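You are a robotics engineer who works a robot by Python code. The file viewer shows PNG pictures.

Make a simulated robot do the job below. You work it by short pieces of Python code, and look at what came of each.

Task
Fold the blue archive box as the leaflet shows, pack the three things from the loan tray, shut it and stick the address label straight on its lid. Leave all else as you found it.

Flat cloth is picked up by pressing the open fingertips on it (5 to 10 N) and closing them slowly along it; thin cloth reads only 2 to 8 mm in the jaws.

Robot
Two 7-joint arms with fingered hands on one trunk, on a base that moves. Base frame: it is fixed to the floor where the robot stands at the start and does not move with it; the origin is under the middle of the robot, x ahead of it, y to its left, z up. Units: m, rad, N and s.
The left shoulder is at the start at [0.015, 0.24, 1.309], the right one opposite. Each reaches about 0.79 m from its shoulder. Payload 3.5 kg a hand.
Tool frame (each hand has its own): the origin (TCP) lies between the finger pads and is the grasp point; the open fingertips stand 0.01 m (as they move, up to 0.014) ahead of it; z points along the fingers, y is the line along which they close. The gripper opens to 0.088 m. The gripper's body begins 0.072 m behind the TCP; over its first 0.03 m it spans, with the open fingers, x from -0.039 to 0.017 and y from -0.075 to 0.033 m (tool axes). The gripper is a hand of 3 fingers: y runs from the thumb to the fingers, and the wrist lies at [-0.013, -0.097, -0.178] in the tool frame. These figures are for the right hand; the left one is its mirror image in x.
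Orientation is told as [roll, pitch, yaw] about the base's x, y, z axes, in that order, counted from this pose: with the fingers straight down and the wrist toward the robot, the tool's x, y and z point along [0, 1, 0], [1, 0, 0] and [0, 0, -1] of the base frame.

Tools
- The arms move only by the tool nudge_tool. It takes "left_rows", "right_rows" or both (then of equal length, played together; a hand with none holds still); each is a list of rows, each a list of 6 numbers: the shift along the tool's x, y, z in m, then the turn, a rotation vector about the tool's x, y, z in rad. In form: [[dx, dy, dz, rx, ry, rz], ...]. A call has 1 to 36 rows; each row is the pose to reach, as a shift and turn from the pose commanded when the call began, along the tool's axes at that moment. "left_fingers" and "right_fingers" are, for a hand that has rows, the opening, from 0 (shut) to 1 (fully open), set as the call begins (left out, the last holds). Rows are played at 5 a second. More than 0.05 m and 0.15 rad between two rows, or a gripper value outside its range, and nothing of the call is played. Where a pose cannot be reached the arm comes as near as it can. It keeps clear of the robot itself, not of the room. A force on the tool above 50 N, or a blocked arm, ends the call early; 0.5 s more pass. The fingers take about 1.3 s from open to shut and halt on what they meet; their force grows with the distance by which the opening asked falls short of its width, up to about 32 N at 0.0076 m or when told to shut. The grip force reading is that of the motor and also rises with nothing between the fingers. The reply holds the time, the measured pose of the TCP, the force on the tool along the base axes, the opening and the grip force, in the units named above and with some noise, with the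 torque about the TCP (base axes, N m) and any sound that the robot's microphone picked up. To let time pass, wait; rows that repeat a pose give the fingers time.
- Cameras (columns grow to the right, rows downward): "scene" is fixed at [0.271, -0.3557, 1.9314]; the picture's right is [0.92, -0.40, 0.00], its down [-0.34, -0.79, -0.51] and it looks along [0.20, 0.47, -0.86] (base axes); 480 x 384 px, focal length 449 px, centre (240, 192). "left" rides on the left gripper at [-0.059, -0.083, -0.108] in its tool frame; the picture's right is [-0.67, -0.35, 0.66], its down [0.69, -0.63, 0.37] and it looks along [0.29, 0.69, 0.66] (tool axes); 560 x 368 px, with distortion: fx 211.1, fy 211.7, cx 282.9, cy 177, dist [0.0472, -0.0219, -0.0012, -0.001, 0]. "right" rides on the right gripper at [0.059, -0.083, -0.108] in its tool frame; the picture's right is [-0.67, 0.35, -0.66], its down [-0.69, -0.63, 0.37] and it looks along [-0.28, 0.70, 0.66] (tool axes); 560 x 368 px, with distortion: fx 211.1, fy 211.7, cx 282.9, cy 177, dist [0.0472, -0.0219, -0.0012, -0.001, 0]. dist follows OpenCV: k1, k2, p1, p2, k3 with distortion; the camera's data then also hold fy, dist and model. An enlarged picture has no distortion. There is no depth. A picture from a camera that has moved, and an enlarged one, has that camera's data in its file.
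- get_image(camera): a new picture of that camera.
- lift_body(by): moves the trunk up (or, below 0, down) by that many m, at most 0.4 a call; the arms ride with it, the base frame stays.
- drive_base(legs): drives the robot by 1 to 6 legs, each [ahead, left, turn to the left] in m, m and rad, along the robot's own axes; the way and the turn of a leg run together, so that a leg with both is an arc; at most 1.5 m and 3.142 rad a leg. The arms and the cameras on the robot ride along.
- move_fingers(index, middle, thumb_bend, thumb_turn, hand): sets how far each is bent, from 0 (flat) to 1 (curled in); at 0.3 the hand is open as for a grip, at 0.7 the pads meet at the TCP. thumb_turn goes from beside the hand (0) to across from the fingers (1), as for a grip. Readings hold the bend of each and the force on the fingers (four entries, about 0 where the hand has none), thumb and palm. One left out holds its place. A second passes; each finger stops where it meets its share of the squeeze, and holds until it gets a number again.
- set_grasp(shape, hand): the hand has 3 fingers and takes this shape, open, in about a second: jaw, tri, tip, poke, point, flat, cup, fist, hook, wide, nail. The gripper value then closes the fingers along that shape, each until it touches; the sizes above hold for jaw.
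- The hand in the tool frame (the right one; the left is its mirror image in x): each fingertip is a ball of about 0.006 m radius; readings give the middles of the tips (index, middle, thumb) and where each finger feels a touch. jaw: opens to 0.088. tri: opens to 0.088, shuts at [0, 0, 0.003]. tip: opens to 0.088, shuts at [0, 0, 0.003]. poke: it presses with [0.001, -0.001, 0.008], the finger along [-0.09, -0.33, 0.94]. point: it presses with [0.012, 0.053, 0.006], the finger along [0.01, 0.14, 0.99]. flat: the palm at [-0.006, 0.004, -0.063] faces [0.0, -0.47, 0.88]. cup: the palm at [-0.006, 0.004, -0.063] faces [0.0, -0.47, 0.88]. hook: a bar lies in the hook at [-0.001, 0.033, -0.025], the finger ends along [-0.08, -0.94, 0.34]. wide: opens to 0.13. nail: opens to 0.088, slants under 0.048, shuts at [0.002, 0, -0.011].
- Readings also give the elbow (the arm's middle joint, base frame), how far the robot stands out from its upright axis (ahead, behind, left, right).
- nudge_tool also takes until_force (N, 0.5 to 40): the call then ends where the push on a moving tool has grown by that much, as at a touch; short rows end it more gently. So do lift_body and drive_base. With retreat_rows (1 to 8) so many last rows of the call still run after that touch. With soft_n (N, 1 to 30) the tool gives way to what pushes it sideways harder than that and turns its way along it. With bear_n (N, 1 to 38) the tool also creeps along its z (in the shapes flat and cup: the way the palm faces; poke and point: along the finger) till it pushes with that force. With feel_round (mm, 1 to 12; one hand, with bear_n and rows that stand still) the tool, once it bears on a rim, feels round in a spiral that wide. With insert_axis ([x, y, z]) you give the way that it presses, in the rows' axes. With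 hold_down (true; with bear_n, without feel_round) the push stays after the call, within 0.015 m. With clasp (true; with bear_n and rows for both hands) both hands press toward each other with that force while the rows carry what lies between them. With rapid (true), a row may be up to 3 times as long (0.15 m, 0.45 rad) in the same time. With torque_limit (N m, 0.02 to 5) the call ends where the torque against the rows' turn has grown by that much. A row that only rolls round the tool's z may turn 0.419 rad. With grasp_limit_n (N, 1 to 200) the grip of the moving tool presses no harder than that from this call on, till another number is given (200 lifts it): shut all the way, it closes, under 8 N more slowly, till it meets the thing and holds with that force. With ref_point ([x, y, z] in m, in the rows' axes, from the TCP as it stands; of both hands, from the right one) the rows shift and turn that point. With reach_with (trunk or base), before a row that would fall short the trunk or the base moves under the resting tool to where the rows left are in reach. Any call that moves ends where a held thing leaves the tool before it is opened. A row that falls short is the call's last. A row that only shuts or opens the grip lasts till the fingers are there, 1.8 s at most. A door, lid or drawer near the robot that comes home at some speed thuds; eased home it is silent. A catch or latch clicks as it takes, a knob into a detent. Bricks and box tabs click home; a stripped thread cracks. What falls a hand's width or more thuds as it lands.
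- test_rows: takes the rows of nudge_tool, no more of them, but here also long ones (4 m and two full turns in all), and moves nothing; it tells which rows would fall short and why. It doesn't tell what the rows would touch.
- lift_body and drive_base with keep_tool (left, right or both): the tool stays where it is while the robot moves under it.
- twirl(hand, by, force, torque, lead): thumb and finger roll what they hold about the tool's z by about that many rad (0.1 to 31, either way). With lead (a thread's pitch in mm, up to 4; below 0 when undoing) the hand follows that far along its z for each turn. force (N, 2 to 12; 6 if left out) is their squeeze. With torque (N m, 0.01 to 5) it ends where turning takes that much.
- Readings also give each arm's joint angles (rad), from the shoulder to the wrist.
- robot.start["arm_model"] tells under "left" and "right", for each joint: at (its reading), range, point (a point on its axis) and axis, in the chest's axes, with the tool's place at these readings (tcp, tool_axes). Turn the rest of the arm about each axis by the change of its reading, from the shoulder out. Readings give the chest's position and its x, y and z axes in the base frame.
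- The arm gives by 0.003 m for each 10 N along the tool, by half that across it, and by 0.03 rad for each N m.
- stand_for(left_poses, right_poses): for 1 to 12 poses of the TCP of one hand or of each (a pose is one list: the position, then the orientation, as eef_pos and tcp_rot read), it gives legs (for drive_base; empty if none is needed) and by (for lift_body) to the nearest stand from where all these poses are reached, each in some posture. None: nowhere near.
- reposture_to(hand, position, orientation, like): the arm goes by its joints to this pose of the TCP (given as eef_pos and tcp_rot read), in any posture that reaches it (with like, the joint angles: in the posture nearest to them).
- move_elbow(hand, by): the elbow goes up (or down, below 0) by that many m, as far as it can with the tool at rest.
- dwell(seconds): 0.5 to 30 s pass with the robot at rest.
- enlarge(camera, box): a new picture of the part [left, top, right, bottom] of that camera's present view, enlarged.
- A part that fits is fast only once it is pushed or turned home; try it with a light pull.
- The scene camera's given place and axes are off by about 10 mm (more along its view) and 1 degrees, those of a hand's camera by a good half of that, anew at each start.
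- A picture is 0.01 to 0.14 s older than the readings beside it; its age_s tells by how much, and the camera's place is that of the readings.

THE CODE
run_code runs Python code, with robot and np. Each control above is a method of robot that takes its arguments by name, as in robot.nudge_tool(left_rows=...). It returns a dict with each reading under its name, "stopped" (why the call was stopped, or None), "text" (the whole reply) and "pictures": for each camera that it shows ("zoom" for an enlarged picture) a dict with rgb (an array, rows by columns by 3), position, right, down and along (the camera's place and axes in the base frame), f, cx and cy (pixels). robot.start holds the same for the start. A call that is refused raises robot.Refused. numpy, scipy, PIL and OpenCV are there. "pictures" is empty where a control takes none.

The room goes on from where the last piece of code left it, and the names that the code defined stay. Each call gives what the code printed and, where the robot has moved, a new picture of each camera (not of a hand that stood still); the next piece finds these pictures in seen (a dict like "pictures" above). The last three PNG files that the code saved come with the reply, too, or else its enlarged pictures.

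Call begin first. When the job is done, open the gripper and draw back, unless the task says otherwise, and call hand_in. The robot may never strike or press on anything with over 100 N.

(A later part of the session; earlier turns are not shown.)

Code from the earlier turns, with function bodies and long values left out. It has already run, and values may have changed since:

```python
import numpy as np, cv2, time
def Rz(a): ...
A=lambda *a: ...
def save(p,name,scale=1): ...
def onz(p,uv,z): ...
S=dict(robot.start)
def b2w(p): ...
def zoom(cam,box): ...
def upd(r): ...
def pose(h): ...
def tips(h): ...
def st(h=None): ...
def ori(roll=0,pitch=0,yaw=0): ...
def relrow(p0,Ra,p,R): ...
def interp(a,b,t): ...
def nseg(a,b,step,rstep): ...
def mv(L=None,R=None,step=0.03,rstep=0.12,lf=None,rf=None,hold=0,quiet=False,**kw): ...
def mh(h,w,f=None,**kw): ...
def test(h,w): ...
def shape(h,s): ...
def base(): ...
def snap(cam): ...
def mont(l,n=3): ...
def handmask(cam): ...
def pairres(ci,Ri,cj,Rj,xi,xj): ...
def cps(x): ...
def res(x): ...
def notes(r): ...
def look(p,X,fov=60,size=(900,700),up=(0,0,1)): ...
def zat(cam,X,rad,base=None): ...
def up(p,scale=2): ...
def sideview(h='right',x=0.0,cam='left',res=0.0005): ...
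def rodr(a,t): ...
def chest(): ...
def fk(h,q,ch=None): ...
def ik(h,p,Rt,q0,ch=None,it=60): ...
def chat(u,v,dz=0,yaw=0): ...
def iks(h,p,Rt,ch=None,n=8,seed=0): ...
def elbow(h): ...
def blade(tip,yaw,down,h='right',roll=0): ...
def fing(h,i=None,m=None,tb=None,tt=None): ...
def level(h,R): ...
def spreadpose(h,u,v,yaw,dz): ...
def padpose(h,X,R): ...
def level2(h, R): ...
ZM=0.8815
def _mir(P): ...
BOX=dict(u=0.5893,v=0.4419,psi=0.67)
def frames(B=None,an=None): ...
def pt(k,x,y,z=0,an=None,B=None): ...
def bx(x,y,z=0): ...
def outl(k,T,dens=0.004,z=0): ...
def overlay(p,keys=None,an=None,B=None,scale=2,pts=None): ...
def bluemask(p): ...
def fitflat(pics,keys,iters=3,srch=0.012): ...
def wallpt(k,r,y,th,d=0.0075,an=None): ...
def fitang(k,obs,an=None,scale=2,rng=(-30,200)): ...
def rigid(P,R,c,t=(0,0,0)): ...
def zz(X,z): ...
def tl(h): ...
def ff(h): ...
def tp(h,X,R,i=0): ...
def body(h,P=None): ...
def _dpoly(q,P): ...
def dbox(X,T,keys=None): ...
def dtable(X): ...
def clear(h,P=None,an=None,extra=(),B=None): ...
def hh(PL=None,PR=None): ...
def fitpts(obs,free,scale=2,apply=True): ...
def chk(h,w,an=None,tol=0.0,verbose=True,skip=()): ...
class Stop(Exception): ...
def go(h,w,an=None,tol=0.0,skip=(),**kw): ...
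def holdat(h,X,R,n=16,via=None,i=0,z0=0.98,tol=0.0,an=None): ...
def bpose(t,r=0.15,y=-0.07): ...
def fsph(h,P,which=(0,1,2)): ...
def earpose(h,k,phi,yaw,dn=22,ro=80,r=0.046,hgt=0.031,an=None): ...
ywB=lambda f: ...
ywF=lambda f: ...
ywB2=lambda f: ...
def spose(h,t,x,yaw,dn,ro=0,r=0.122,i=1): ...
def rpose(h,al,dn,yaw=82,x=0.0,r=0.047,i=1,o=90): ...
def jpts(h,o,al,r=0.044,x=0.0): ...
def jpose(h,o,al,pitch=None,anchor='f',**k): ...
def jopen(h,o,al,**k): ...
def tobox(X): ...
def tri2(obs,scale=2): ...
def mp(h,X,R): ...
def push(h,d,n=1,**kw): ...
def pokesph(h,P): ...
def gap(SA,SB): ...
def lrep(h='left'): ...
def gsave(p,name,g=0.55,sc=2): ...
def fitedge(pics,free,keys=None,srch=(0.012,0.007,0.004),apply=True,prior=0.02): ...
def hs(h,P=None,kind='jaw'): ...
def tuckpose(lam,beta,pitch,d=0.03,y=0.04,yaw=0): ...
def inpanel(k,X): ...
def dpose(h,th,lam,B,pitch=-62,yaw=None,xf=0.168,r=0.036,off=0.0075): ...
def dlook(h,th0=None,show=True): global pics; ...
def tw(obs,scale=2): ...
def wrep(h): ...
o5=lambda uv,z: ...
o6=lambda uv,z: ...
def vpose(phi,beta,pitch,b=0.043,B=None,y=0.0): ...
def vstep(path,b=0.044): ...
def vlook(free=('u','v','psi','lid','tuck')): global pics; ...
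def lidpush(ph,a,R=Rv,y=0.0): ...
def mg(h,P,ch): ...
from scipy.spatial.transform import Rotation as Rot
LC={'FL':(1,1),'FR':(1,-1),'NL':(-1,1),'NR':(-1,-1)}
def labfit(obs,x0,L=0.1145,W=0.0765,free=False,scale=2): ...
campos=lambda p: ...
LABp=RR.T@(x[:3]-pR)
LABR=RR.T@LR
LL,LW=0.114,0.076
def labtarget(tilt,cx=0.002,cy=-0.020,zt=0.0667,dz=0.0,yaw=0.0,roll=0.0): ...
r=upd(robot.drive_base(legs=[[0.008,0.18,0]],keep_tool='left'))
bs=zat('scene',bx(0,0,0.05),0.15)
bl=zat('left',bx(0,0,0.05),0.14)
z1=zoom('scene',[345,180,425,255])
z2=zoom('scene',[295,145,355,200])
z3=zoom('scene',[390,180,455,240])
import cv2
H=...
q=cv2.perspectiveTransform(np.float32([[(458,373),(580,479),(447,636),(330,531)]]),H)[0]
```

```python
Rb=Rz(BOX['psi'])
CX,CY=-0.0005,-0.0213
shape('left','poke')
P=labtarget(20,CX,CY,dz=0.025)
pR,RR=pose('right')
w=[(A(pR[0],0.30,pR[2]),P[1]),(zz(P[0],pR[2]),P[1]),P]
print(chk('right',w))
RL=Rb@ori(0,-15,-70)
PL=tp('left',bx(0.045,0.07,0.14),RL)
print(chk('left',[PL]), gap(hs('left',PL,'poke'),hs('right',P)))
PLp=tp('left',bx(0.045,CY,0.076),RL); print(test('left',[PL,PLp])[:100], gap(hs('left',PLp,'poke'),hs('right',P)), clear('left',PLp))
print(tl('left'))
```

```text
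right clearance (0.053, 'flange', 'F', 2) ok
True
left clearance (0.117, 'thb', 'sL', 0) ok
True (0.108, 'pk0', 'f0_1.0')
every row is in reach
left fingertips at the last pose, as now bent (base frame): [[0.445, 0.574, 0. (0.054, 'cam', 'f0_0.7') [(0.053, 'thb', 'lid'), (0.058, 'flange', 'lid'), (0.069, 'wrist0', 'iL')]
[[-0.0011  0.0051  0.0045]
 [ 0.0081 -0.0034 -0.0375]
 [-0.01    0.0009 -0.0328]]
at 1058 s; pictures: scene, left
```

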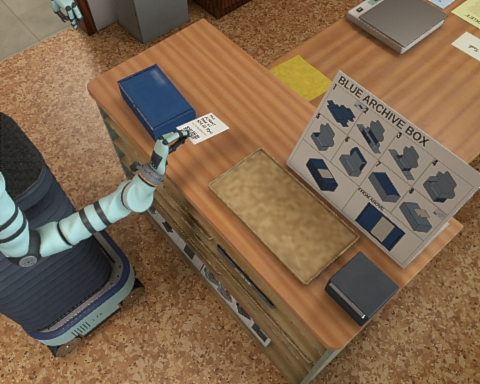

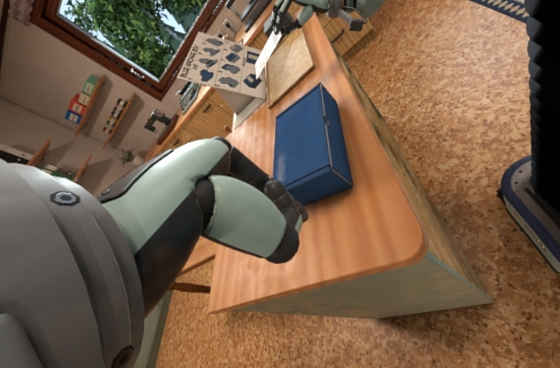

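```python
go('right',w,step=0.02,rstep=0.06,hold=2)
go('left',[PL],step=0.025,hold=2)
wrep('right'); lrep('right'); print(elbow('right'),S['right_joint angles'])
def labnow():
    p,R=pose('right'); c=p+R@LABp; Rl=R@LABR
    return c,Rl,{k:c+Rl@A(s[0]*LL/2,s[1]*LW/2,0) for k,s in LC.items()}
c,Rl,cn=labnow(); print({k:np.round(tobox(v),4).tolist() for k,v in cn.items()})
zs=zat('scene',bx(0,CY,0.085),0.11); save(zs,'z.png',2)
zl=zat('left',bx(-0.02,CY,0.09),0.12); save(zl,'z2.png',2)
zr=zoom('right',[100,140,360,360]); save(zr,'z3.png',2)
```

```text
[-0.2 -0.6 -0.5] [8.6, 3.8, 0.0, 0.0, 12.2, 0.0] 0.0 [[0.5193, 0.4191, 1.0146], [0.518, 0.4069, 1.0153], [0.5158, 0.4164, 1.0083]]
[-0.2 -0.6 -0.5] [8.6, 3.8, 0.0, 0.0, 12.2, 0.0] 0.0 [ 0.1 -0.3 -0.8] [[-0.041, -0.016, 0.133], [-0.041, -0.028, 0.134], [-0.045, -0.019, 0.127]]
[0.119  0.227  0.9443] [0.152, 0.223, -0.737, 1.806, 1.073, 1.141, -1.737]
{'FL': [0.0551, 0.0172, 0.091], 'FR': [0.0552, -0.0588, 0.0909], 'NL': [-0.0521, 0.0171, 0.1297], 'NR': [-0.052, -0.0589, 0.1296]}
at 1066 s; pictures: scene, right, left, z.png, z2.png, z3.png
```

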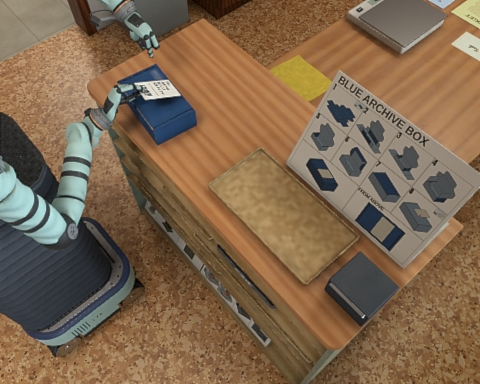

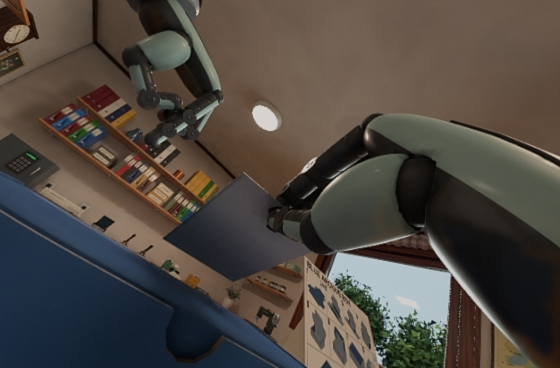

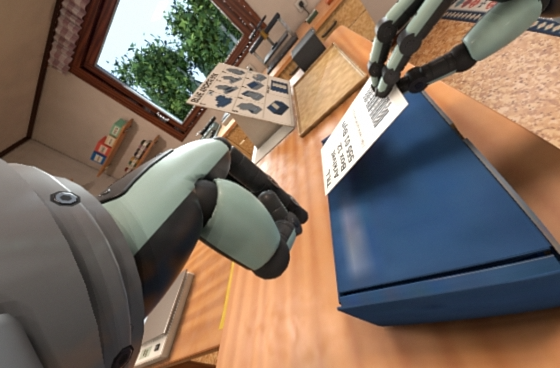

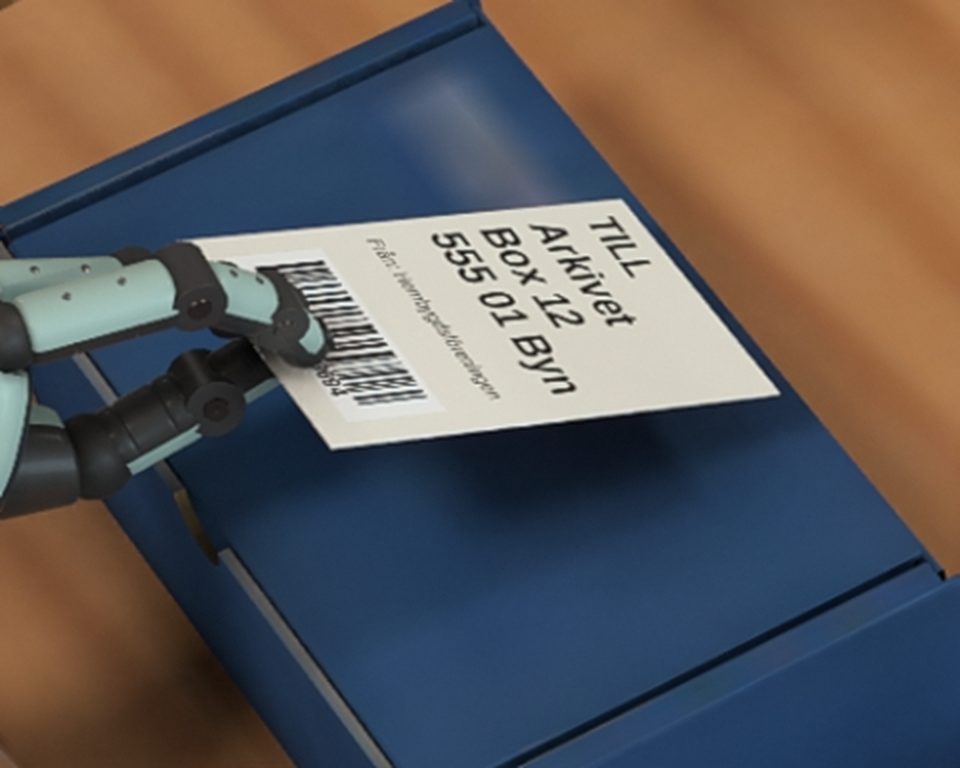

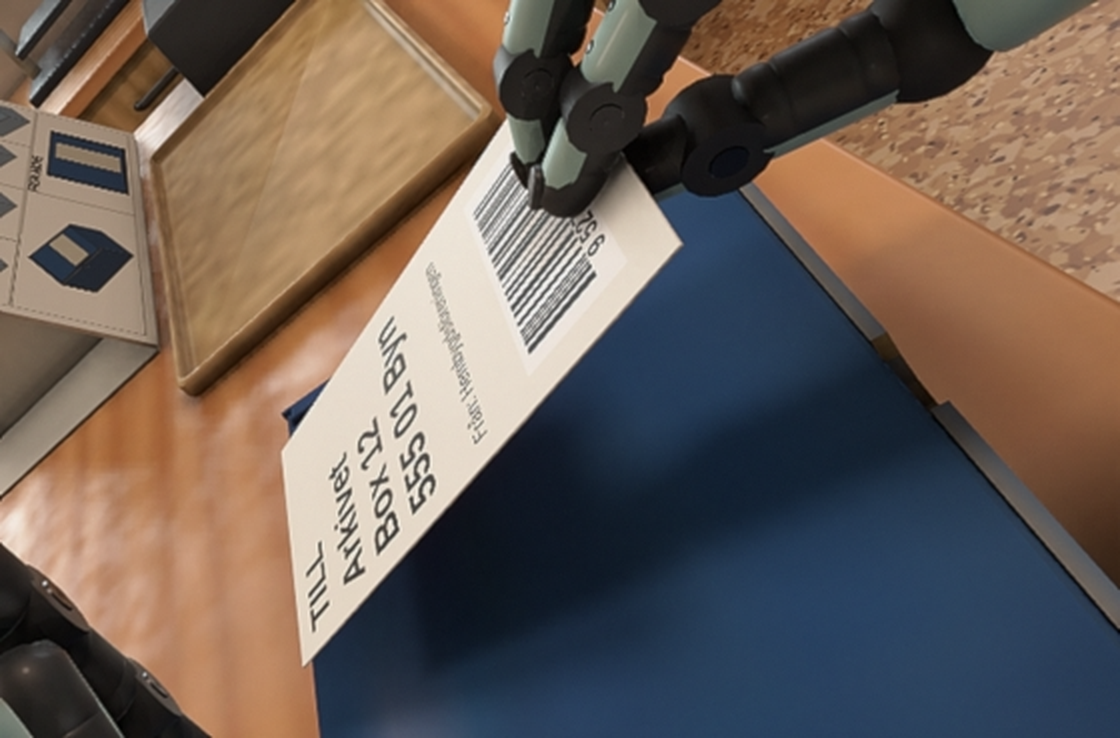

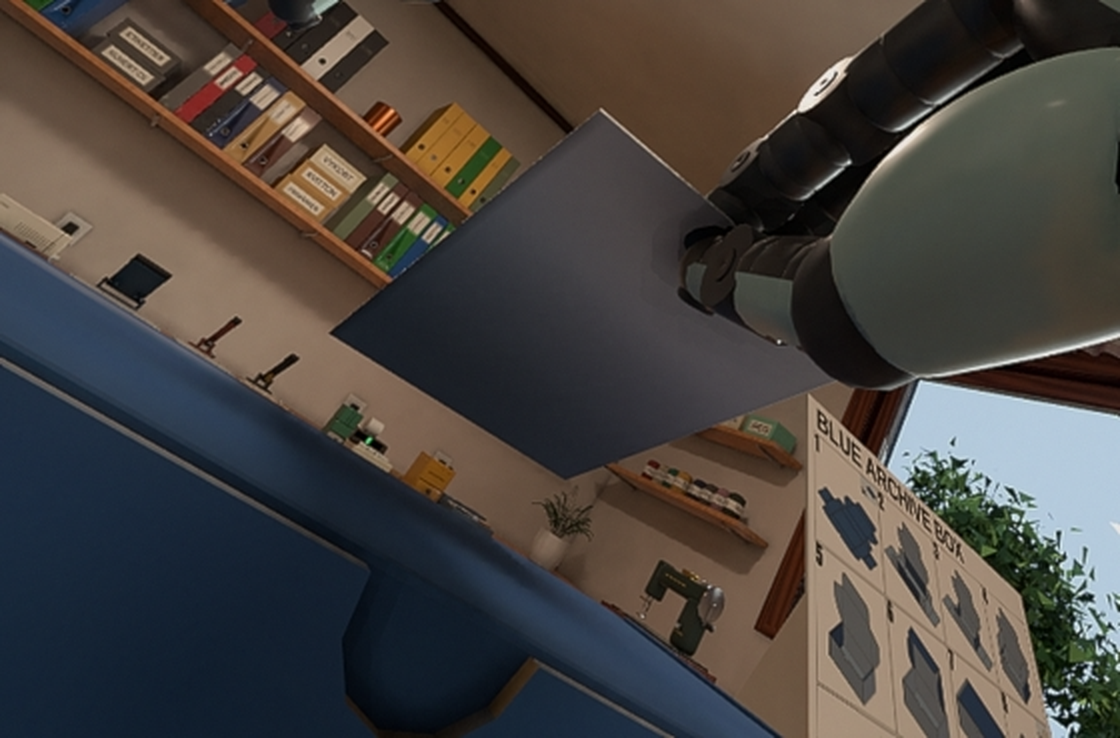

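```python
obs={'FL':[(zs,(622,199)),(zl,(304,665)),(zr,(331,332))],
     'FR':[(zs,(779,395)),(zl,(281,453)),(zr,(567,478))],
     'NL':[(zl,(682,243)),(zr,(601,109))],
     'NR':[(zs,(331,448))]}
for k in ('FL','FR','NL'): X,e=tw(obs[k]); print(k,np.round(tobox(X),4),e)
x,e=labfit(obs,np.r_[c,0,20,-7],L=LL,W=LW); print(np.round(tobox(x[:3]),4),np.round(x[3:],2),e)
o2={k:[a for a in v if a[0] is not zr] for k,v in obs.items()}
x2,e=labfit(o2,np.r_[c,0,20,-7],L=LL,W=LW); print(np.round(tobox(x2[:3]),4),np.round(x2[3:],2),e)
o3={k:[a for a in v if a[0] is zs] for k,v in obs.items()}
for nm,o in {'notchR':[(zs,(229,548)),(zl,(886,334)),(zr,(533,658))],'notchL':[(zl,(946,402)),(zr,(371,568))]}.items():
    X,e=tw(o); print(nm,np.round(tobox(X),4),e)
print('lid BR scene',np.round(tobox(onz(zs,(np.array((922,556))+.5)/2-.5,ZM+0.0665)),4),'BL',np.round(tobox(onz(zs,(np.array((487,22))+.5)/2-.5,ZM+0.0665)),4))
for uv in ((316,660),(319,735)): print('back edge left cam',np.round(tobox(onz(zl,(np.array(uv)+.5)/2-.5,ZM+0.0665)),4))
# thumb outline in the plane through the thumb
zt=zat('left',pose('right')[0]+A(-0.035,0,-0.01),0.07); save(zt,'z.png',2)
zt2=zat('scene',pose('right')[0]+A(-0.035,0,-0.01),0.06); save(zt2,'z2.png',2)
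```

```text
FL [0.0555 0.0145 0.0854] [1.  0.9 0.2]
FR [ 0.0544 -0.0606  0.0877] [1.6 1.3 0.6]
NL [-0.0482  0.0177  0.1293] [0.2 0.2]
[ 0.0027 -0.0216  0.1084] [-1.68 22.58 -8.92] [ 1.  -1.3  0.3  0.1 -0.3  0.   1.2 -1.1  1.1 -0.9  0.2  1.2  1.3 -0.2  0.3 -0.5  0.8 -0.8]
[ 0.0027 -0.0216  0.1083] [-1.3  22.88 -8.95] [ 1.  -1.1  0.5  0.1  1.  -0.5  1.8 -0.7  0.9 -0.3  0.7 -0.7]
notchR [-0.0666 -0.0108  0.0654] [0.9 0.4 0.9]
notchL [-0.0669  0.0112  0.0659] [0.1 0.1]
lid BR scene [ 0.0629 -0.1046  0.0665] BL [0.0639 0.102  0.0665]
back edge left cam [ 0.0659 -0.004   0.0665]
back edge left cam [0.0673 0.0187 0.0665]
at 1066 s; pictures: z.png, z2.png
```

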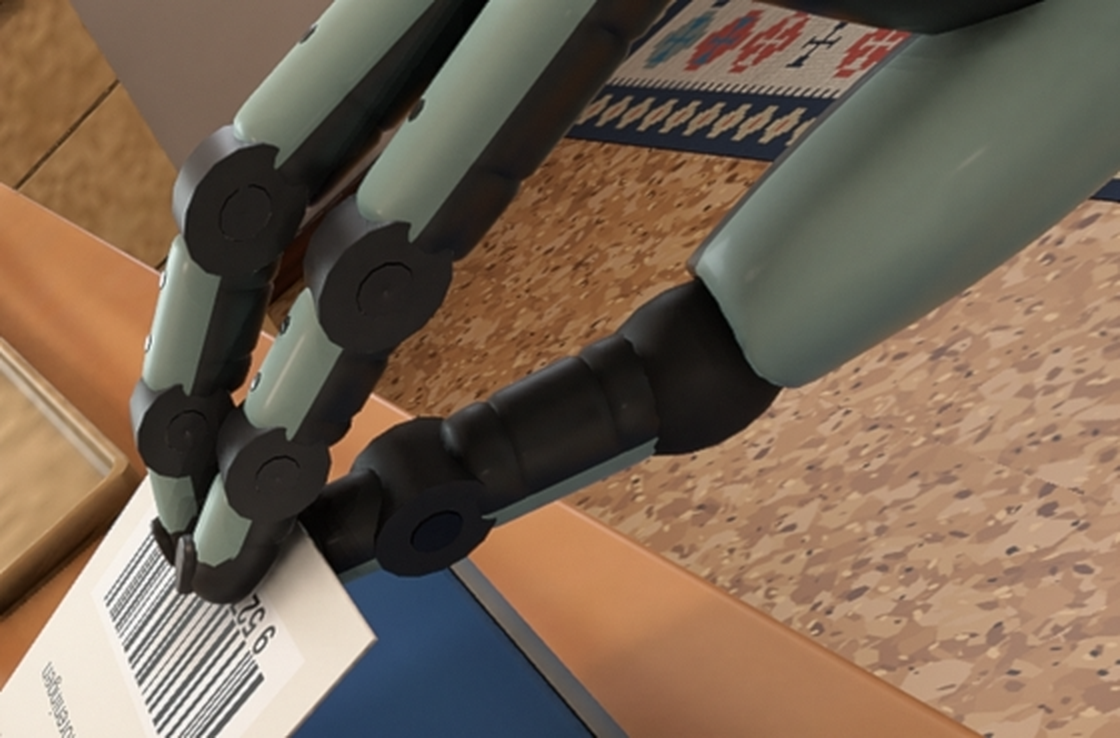

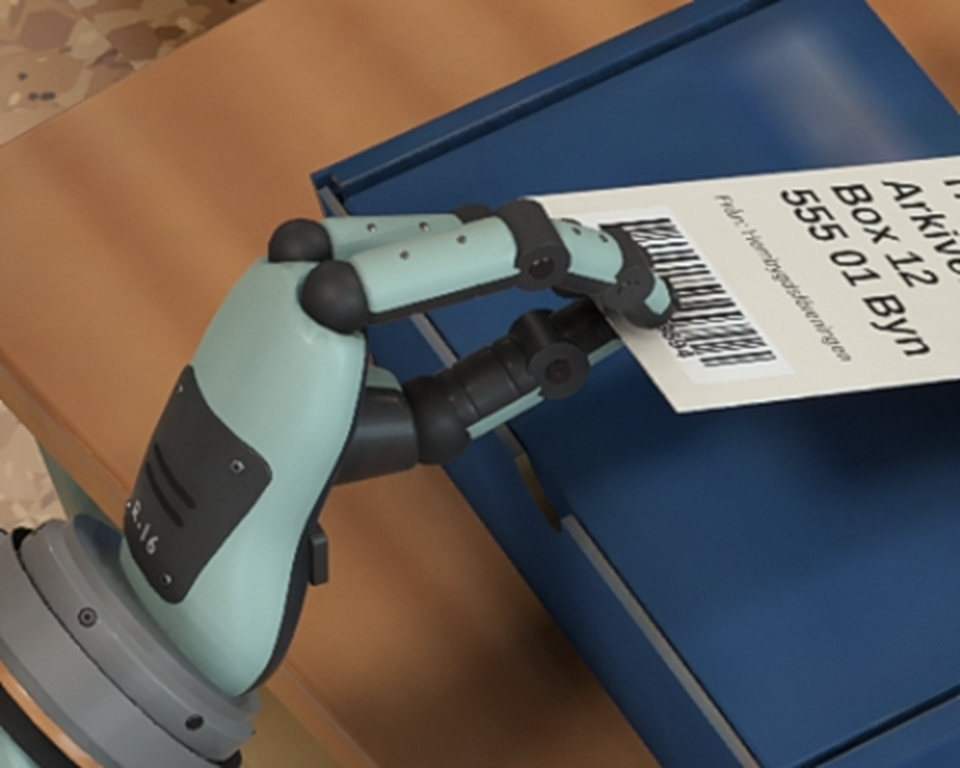

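```python
pR,RR=pose('right')
xm=(x+x2)/2
LR=Rot.from_euler('xyz',xm[3:6],degrees=True).as_matrix()
LABp_old,LABR_old=LABp.copy(),LABR.copy()
LABp=RR.T@(xm[:3]-pR); LABR=RR.T@LR
print(LABp-LABp_old,np.degrees(Rot.from_matrix(LABR_old.T@LABR).as_rotvec()))
# thumb joints
for nm,o in {'IP':[(zt,(438,530)),(zt2,(562,372))],'MCP':[(zt,(700,368)),(zt2,(432,420))]}.items():
    X,e=tw(o); print(nm,np.round(tobox(X),4),e,np.round(RR.T@(X-pR),4))
print('thumb tip',np.round(tobox(tips('right')[2]),4))
P=labtarget(22,CX,CY,dz=0.008)
print(np.round(tobox(P[0]),4),np.round(P[1][:,2],3),clear('right',P))
go('right',[P],step=0.004,rstep=0.015,hold=3)
c,Rl,cn=labnow(); print({k:np.round(tobox(v),4).tolist() for k,v in cn.items()})
zs=zat('scene',bx(0.005,CY,0.075),0.09); save(zs,'z.png',2)
zl=zat('left',bx(0.0,CY,0.08),0.11); save(zl,'z2.png',2)
zr=zoom('right',[120,140,340,330]); save(zr,'z3.png',2)
```

```text
[-0.0008 -0.0017  0.0016] [-0.8647  2.8927 -1.7686]
IP [-0.0613 -0.0178  0.113 ] [0.3 0.3] [-0.0007 -0.0207 -0.0126]
MCP [-0.0906 -0.0146  0.1132] [0.5 0.5] [ 0.0018 -0.0271 -0.0413]
thumb tip [-0.0446 -0.0191  0.1268]
[-0.0439 -0.0192  0.1177] [ 0.972 -0.11  -0.206] [(0.043, 'thb', 'F'), (0.047, 'wrist0', 'table'), (0.049, 'flange', 'F')]
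{'FL': [0.057, 0.0178, 0.0747], 'FR': [0.0572, -0.0581, 0.075], 'NL': [-0.0485, 0.0177, 0.1179], 'NR': [-0.0483, -0.0583, 0.1182]}
at 1068 s; pictures: scene, right, z.png, z2.png, z3.png
```

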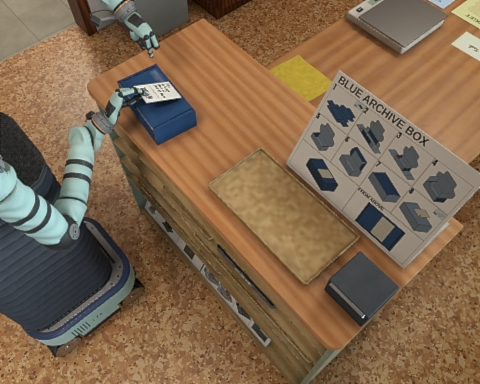

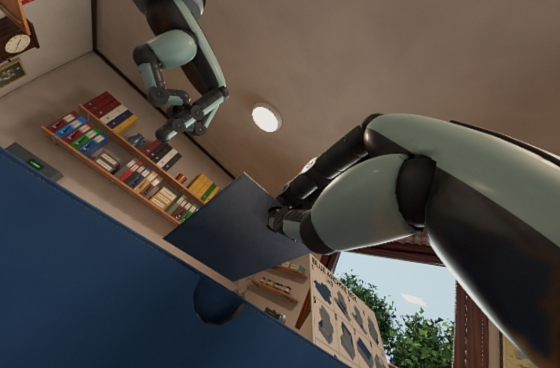

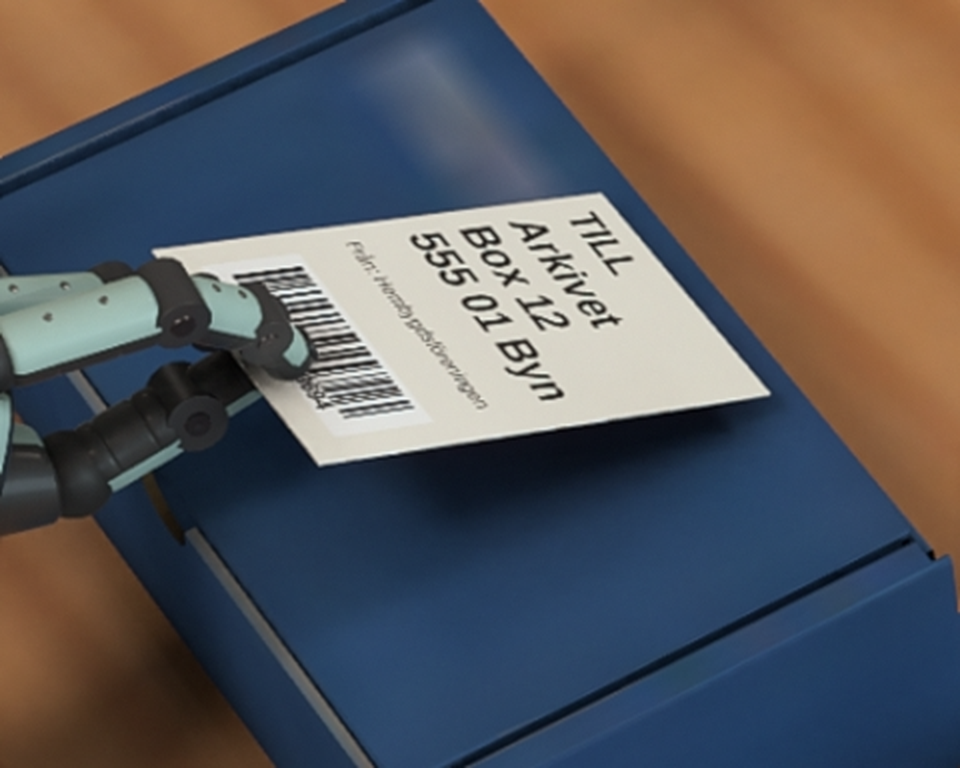

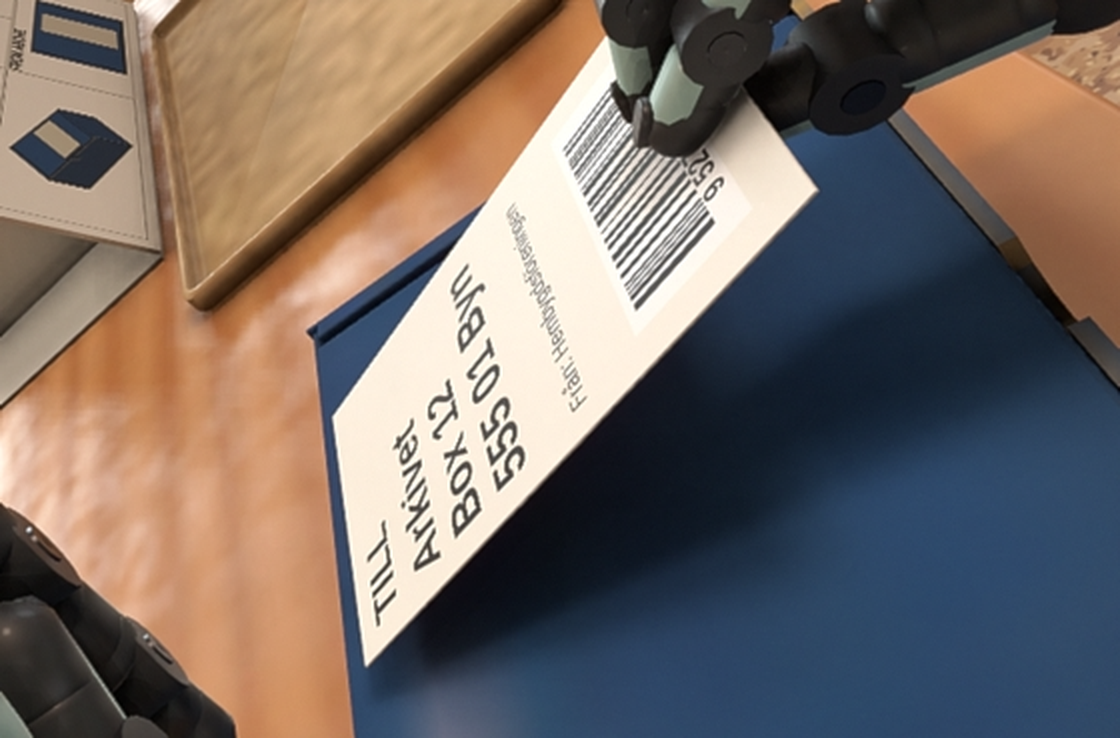

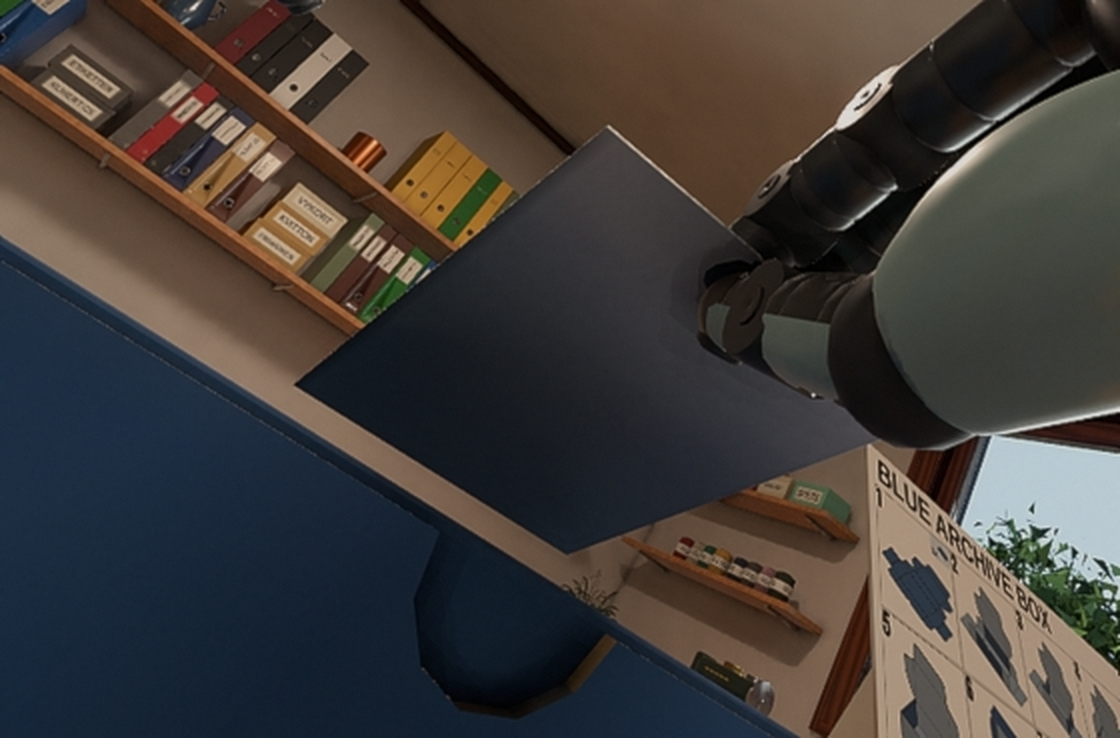

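```python
obs={'FL':[(zs,(600,193)),(zl,(366,666)),(zr,(296,385))],
     'FR':[(zs,(770,394)),(zl,(332,415)),(zr,(567,554))],
     'NL':[(zs,(152,249)),(zl,(818,189)),(zr,(608,126))],
     'NR':[(zs,(319,465))]}
for k in ('FL','FR','NL'): X,e=tw(obs[k]); print(k,np.round(tobox(X),4),e)
def sub(obs,cams): return {k:[a for a in v if any(a[0] is c_ for c_ in cams)] for k,v in obs.items()}
for nm,cams in (('all',(zs,zl,zr)),('s+l',(zs,zl)),('s',(zs,)),('l+r',(zl,zr))):
    x,e=labfit(sub(obs,cams),np.r_[c,0,22,-7],L=LL,W=LW); print(nm,np.round(tobox(x[:3]),4),np.round(x[3:],2),np.abs(e).max())
x,e=labfit(obs,np.r_[c,0,22,-7],free=True); print(np.round(tobox(x[:3]),4),np.round(x[3:],4),e)
oz=lambda p,uv,z=0.0665: np.round(tobox(onz(p,(np.array(uv)+.5)/2-.5,ZM+z)),4)
print('scene back',oz(zs,(479,1)),oz(zs,(907,533)),'right side',oz(zs,(455,765)),oz(zs,(905,536)))
print('left back',oz(zl,(315,345)),oz(zl,(356,735)))
```

```text
FL [0.0555 0.0177 0.0755] [1.4 1.2 0.9]
FR [ 0.0563 -0.0579  0.0764] [1.6 0.9 1. ]
NL [-0.0497  0.0176  0.1181] [1.  1.1 0.7]
all [ 0.0033 -0.0204  0.0972] [-0.45 21.77 -7.03] 1.9
s+l [ 0.0034 -0.0204  0.0964] [-0.39 22.09 -7.08] 1.4
s [ 0.0026 -0.02    0.0956] [-0.52 22.31 -6.95] 0.1
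l+r [ 0.0041 -0.0199  0.0979] [-0.78 22.07 -7.1 ] 1.0
[ 0.0032 -0.0202  0.0971] [-0.3762 21.7244 -7.0117  0.1134  0.0756] [ 0.5 -1.8  0.3 -1.2 -0.6  0.4  0.2 -1.5  0.9 -0.8 -0.   1.4  0.7 -0.7  1.3 -0.8 -0.3  1.   0.5 -1. ]
scene back [0.0648 0.095  0.0665] [ 0.0628 -0.1038  0.0665] right side [-0.0522 -0.105   0.0665] [ 0.062  -0.1043  0.0665]
left back [ 0.0666 -0.1039  0.0665] [0.0666 0.0256 0.0665]
at 1068 s; pictures: none, as the robot has not moved
```

```python
r=push('right',Rb@A(0.001,-0.001,-0.005),3,hold=1); lrep('right')
r=push('right',Rb@A(0,0,-0.005),4,hold=2); lrep('right')
r=push('right',Rb@A(-0.0008,0,-0.002),2,hold=2); lrep('right')
zs=zat('scene',bx(0.005,CY,0.075),0.09); save(zs,'z.png',2)
zl=zat('left',bx(0.0,CY,0.08),0.11); save(zl,'z2.png',2)
zr=zoom('right',[120,140,340,330]); save(zr,'z3.png',2)
```

```text
[0.5 0.2 0.2] [8.6, 3.6, 0.0, 0.0, 12.2, 0.0] 0.0 [0.2 0.  0.1] [[-0.04, -0.016, 0.116], [-0.04, -0.029, 0.116], [-0.043, -0.019, 0.109]]
[-0.3  0.1  0.9] [8.5, 3.8, 0.1, 0.1, 12.4, 0.1] 0.0 [0.4 0.3 0.2] [[-0.039, -0.017, 0.112], [-0.038, -0.029, 0.112], [-0.041, -0.02, 0.105]]
[0.5 0.2 0.2] [8.7, 3.7, 0.1, 0.0, 12.4, 0.1] 0.0 [ 0.7  0.5 -0.6] [[-0.04, -0.018, 0.109], [-0.04, -0.03, 0.11], [-0.043, -0.021, 0.103]]
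at 1071 s; pictures: scene, right, z.png, z2.png, z3.png
```

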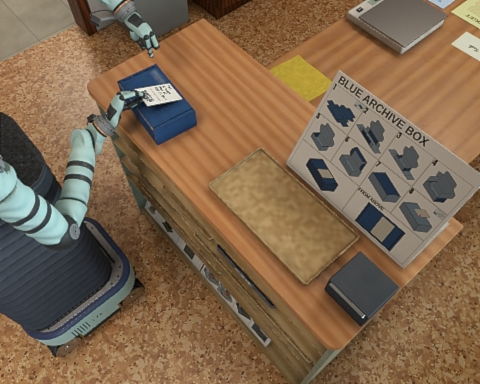

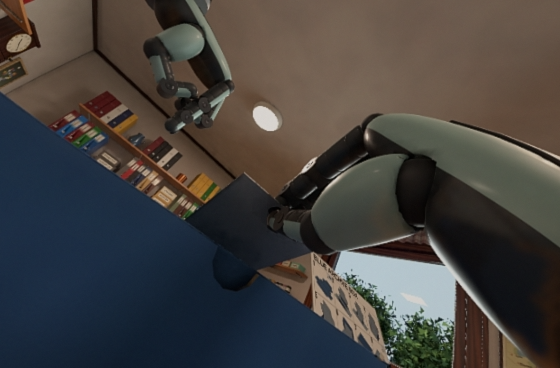

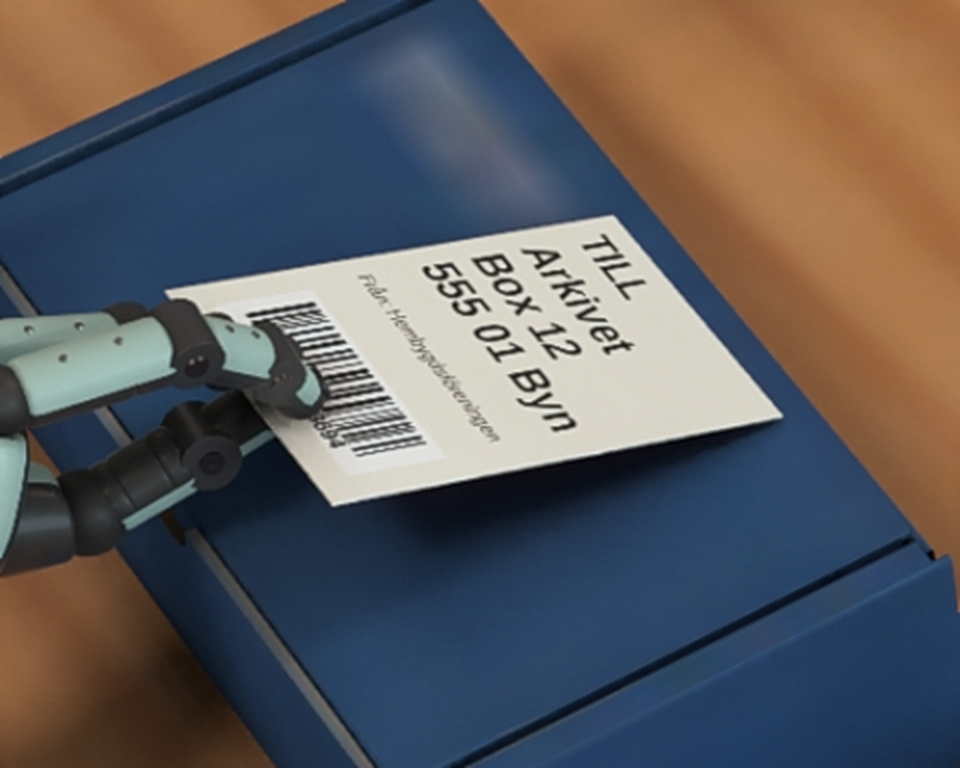

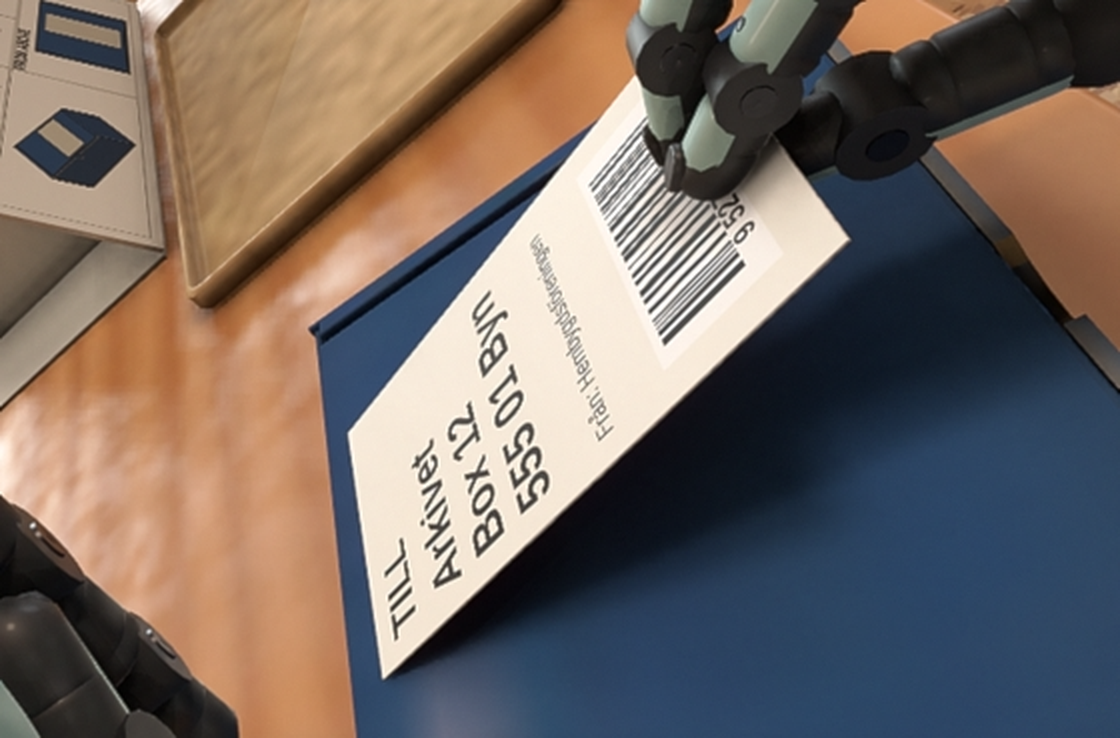

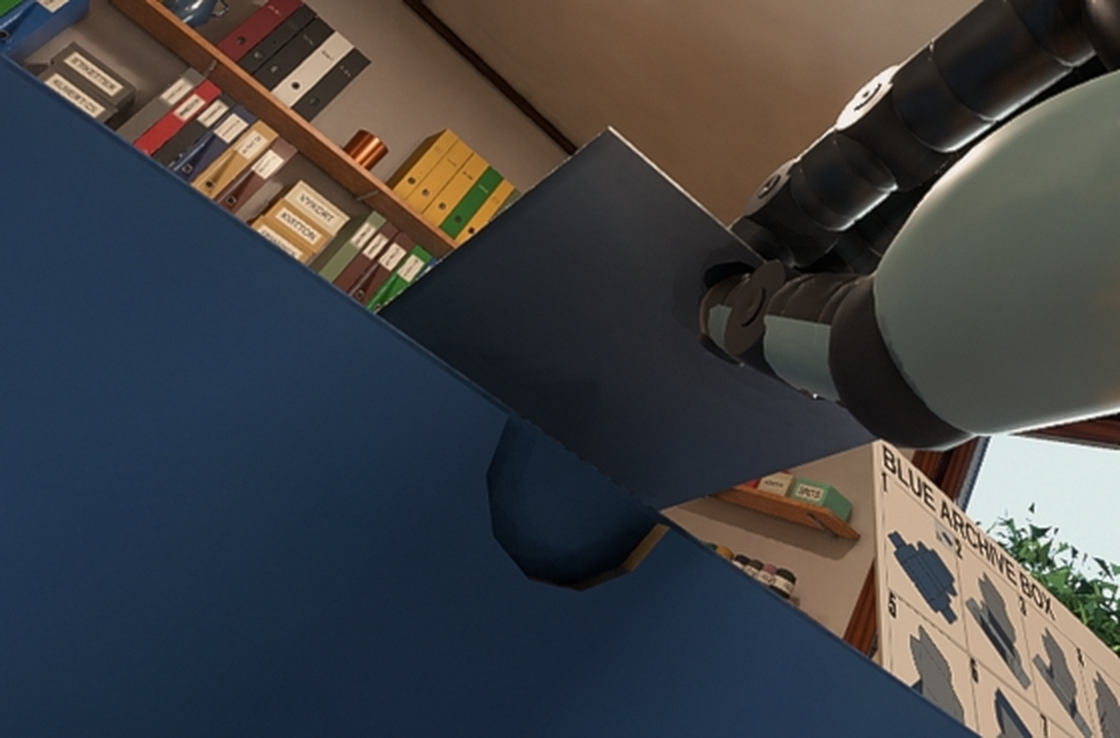

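```python
obs={'FL':[(zs,(612,215)),(zl,(384,679))],
     'FR':[(zs,(783,417)),(zl,(348,433))],
     'NL':[(zs,(165,291)),(zl,(850,239))],
     'NR':[(zs,(333,506))]}
for k in ('FL','FR','NL'): X,e=tw(obs[k]); print(k,np.round(tobox(X),4),e)
for nm,cams in (('s+l',(zs,zl)),('s',(zs,))):
    x,e=labfit(sub(obs,cams),np.r_[c,0,22,-7],L=LL,W=LW); print(nm,np.round(tobox(x[:3]),4),np.round(x[3:],2),np.abs(e).max())
print('scene far edge',oz(zs,(612,215)),oz(zs,(783,417)),'back',oz(zs,(479,1)),oz(zs,(907,533)))
print('left far edge',oz(zl,(384,679)),oz(zl,(348,433)),'back',oz(zl,(317,345)),oz(zl,(357,735)))
print(np.round(tobox(pose('right')[0]),4))
```

```text
FL [0.0574 0.0172 0.0669] [1.1 1.1]
FR [ 0.0583 -0.0588  0.0674] [1.1 1.1]
NL [-0.0495  0.0161  0.1058] [1. 1.]
s+l [ 0.0044 -0.0213  0.0865] [-0.05 19.87 -6.73] 1.5
s [ 0.0031 -0.0221  0.0871] [-0.28 20.1  -6.6 ] 0.0
scene far edge [0.0565 0.0171 0.0665] [ 0.0575 -0.0586  0.0665] back [0.0648 0.095  0.0665] [ 0.0628 -0.1038  0.0665]
left far edge [0.0589 0.0166 0.0665] [ 0.0602 -0.0605  0.0665] back [ 0.0667 -0.1028  0.0665] [0.0669 0.0267 0.0665]
[-0.0431 -0.0197  0.1065]
at 1071 s; pictures: none, as the robot has not moved
```

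```python
def pushr(h,d,rv,n=1,hold=2,**kw):
    R=pose(h)[1]; rows=[[float(x) for x in np.r_[R.T@(np.array(d)*(j+1)/n),R.T@(np.array(rv)*(j+1)/n)]] for j in range(n)]; rows+=[rows[-1]]*hold
    r=upd(robot.nudge_tool(**{h+'_rows':rows},**kw)); nt=notes(r)
    if nt: print('  >',nt[:300])
    return r
a=np.radians(-0.7)
r=pushr('right',Rb@A(-0.0018,-0.101*a,-0.005),[0,0,a],4,hold=1); lrep('right')
r=push('right',Rb@A(-0.0014,0,-0.0045),4,hold=2); lrep('right')
zs=zat('scene',bx(0.005,CY,0.075),0.09); save(zs,'z.png',2)
zl=zat('left',bx(-0.01,CY,0.08),0.11); save(zl,'z2.png',2)
```

```text
[-0.2  0.4  0.8] [8.8, 3.6, 0.1, 0.0, 12.3, 0.0] 0.0 [ 0.3 -0.4  0.9] [[-0.042, -0.017, 0.105], [-0.042, -0.029, 0.105], [-0.045, -0.02, 0.098]]
[0.  0.  0.8] [8.9, 3.5, 0.1, 0.0, 12.3, 0.1] 0.0 [-1.1 -0.4  0.3] [[-0.044, -0.015, 0.1], [-0.044, -0.028, 0.101], [-0.047, -0.019, 0.094]]
at 1073 s; pictures: scene, right, z.png, z2.png
```

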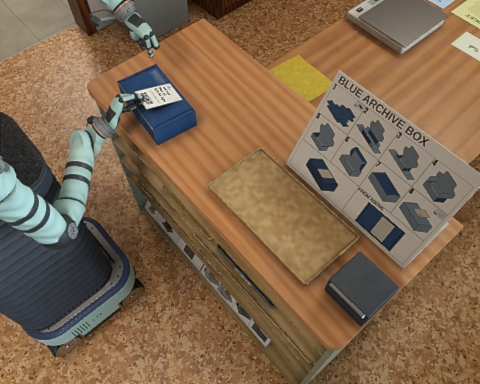

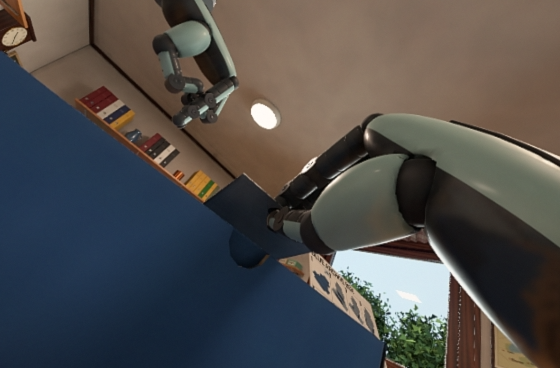

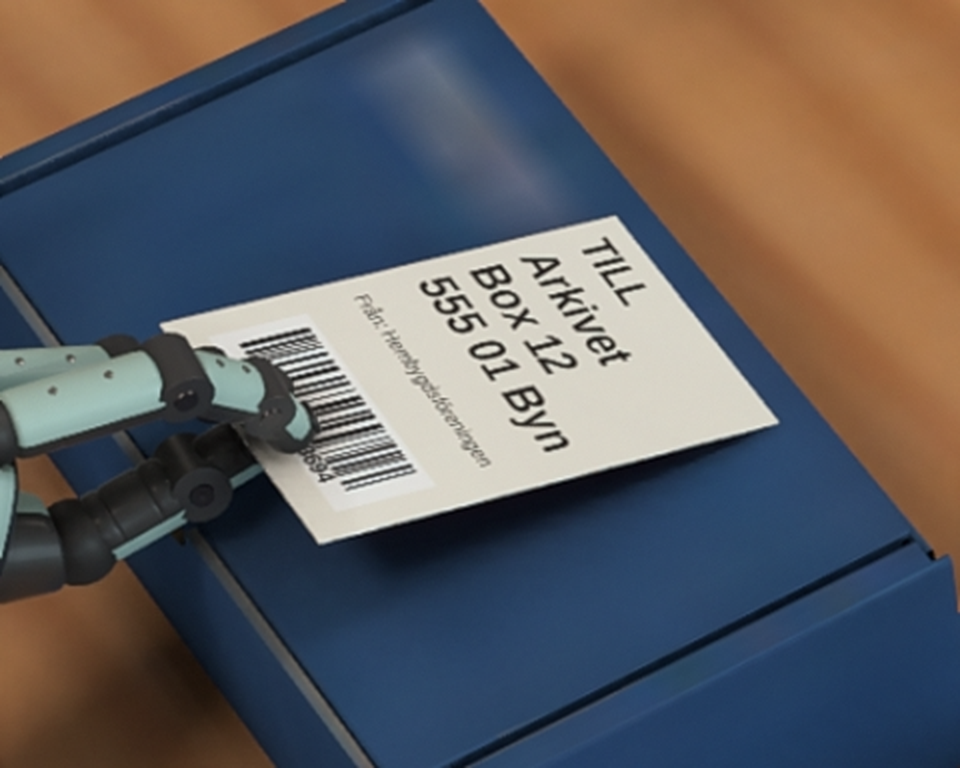

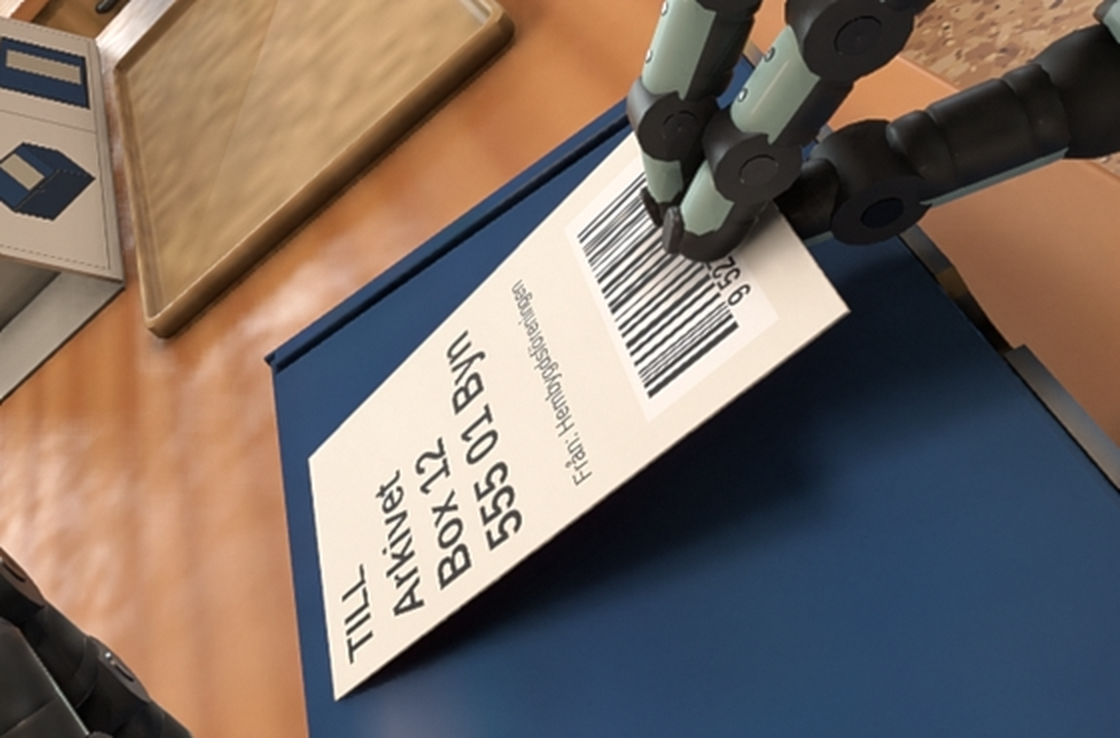

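```python
obs={'FL':[(zs,(616,216)),(zl,(336,700))],
     'FR':[(zs,(779,422)),(zl,(309,458))],
     'NL':[(zs,(160,325)),(zl,(851,311))],
     'NR':[(zs,(319,544))]}
for k in ('FL','FR','NL'): X,e=tw(obs[k]); print(k,np.round(tobox(X),4),e)
for nm,cams in (('s+l',(zs,zl)),('s',(zs,))):
    x,e=labfit(sub(obs,cams),np.r_[c,0,22,-7],L=LL,W=LW); print(nm,np.round(tobox(x[:3]),4),np.round(x[3:],2),np.abs(e).max())
print('scene far edge',oz(zs,(616,216)),oz(zs,(779,422)),'back',oz(zs,(479,1)),oz(zs,(907,533)))
print('left far edge',oz(zl,(336,700)),oz(zl,(309,458)),'back',oz(zl,(274,375)),oz(zl,(309,735)))
print(np.round(tobox(pose('right')[0]),4))
```

```text
FL [0.0581 0.0166 0.0668] [1. 1.]
FR [ 0.0569 -0.0591  0.0667] [1. 1.]
NL [-0.0523  0.0179  0.0952] [1. 1.]
s+l [ 0.0024 -0.0206  0.0809] [ 0.34 14.4  -7.97] 1.4
s [ 0.0015 -0.0203  0.0803] [-0.06 14.45 -8.  ] 0.1
scene far edge [0.0571 0.0163 0.0665] [ 0.056  -0.0594  0.0665] back [0.0648 0.095  0.0665] [ 0.0628 -0.1038  0.0665]
left far edge [0.0594 0.0161 0.0665] [ 0.0583 -0.0599  0.0665] back [ 0.0662 -0.1019  0.0665] [0.067  0.0215 0.0665]
[-0.0469 -0.0173  0.0976]
at 1073 s; pictures: none, as the robot has not moved
```

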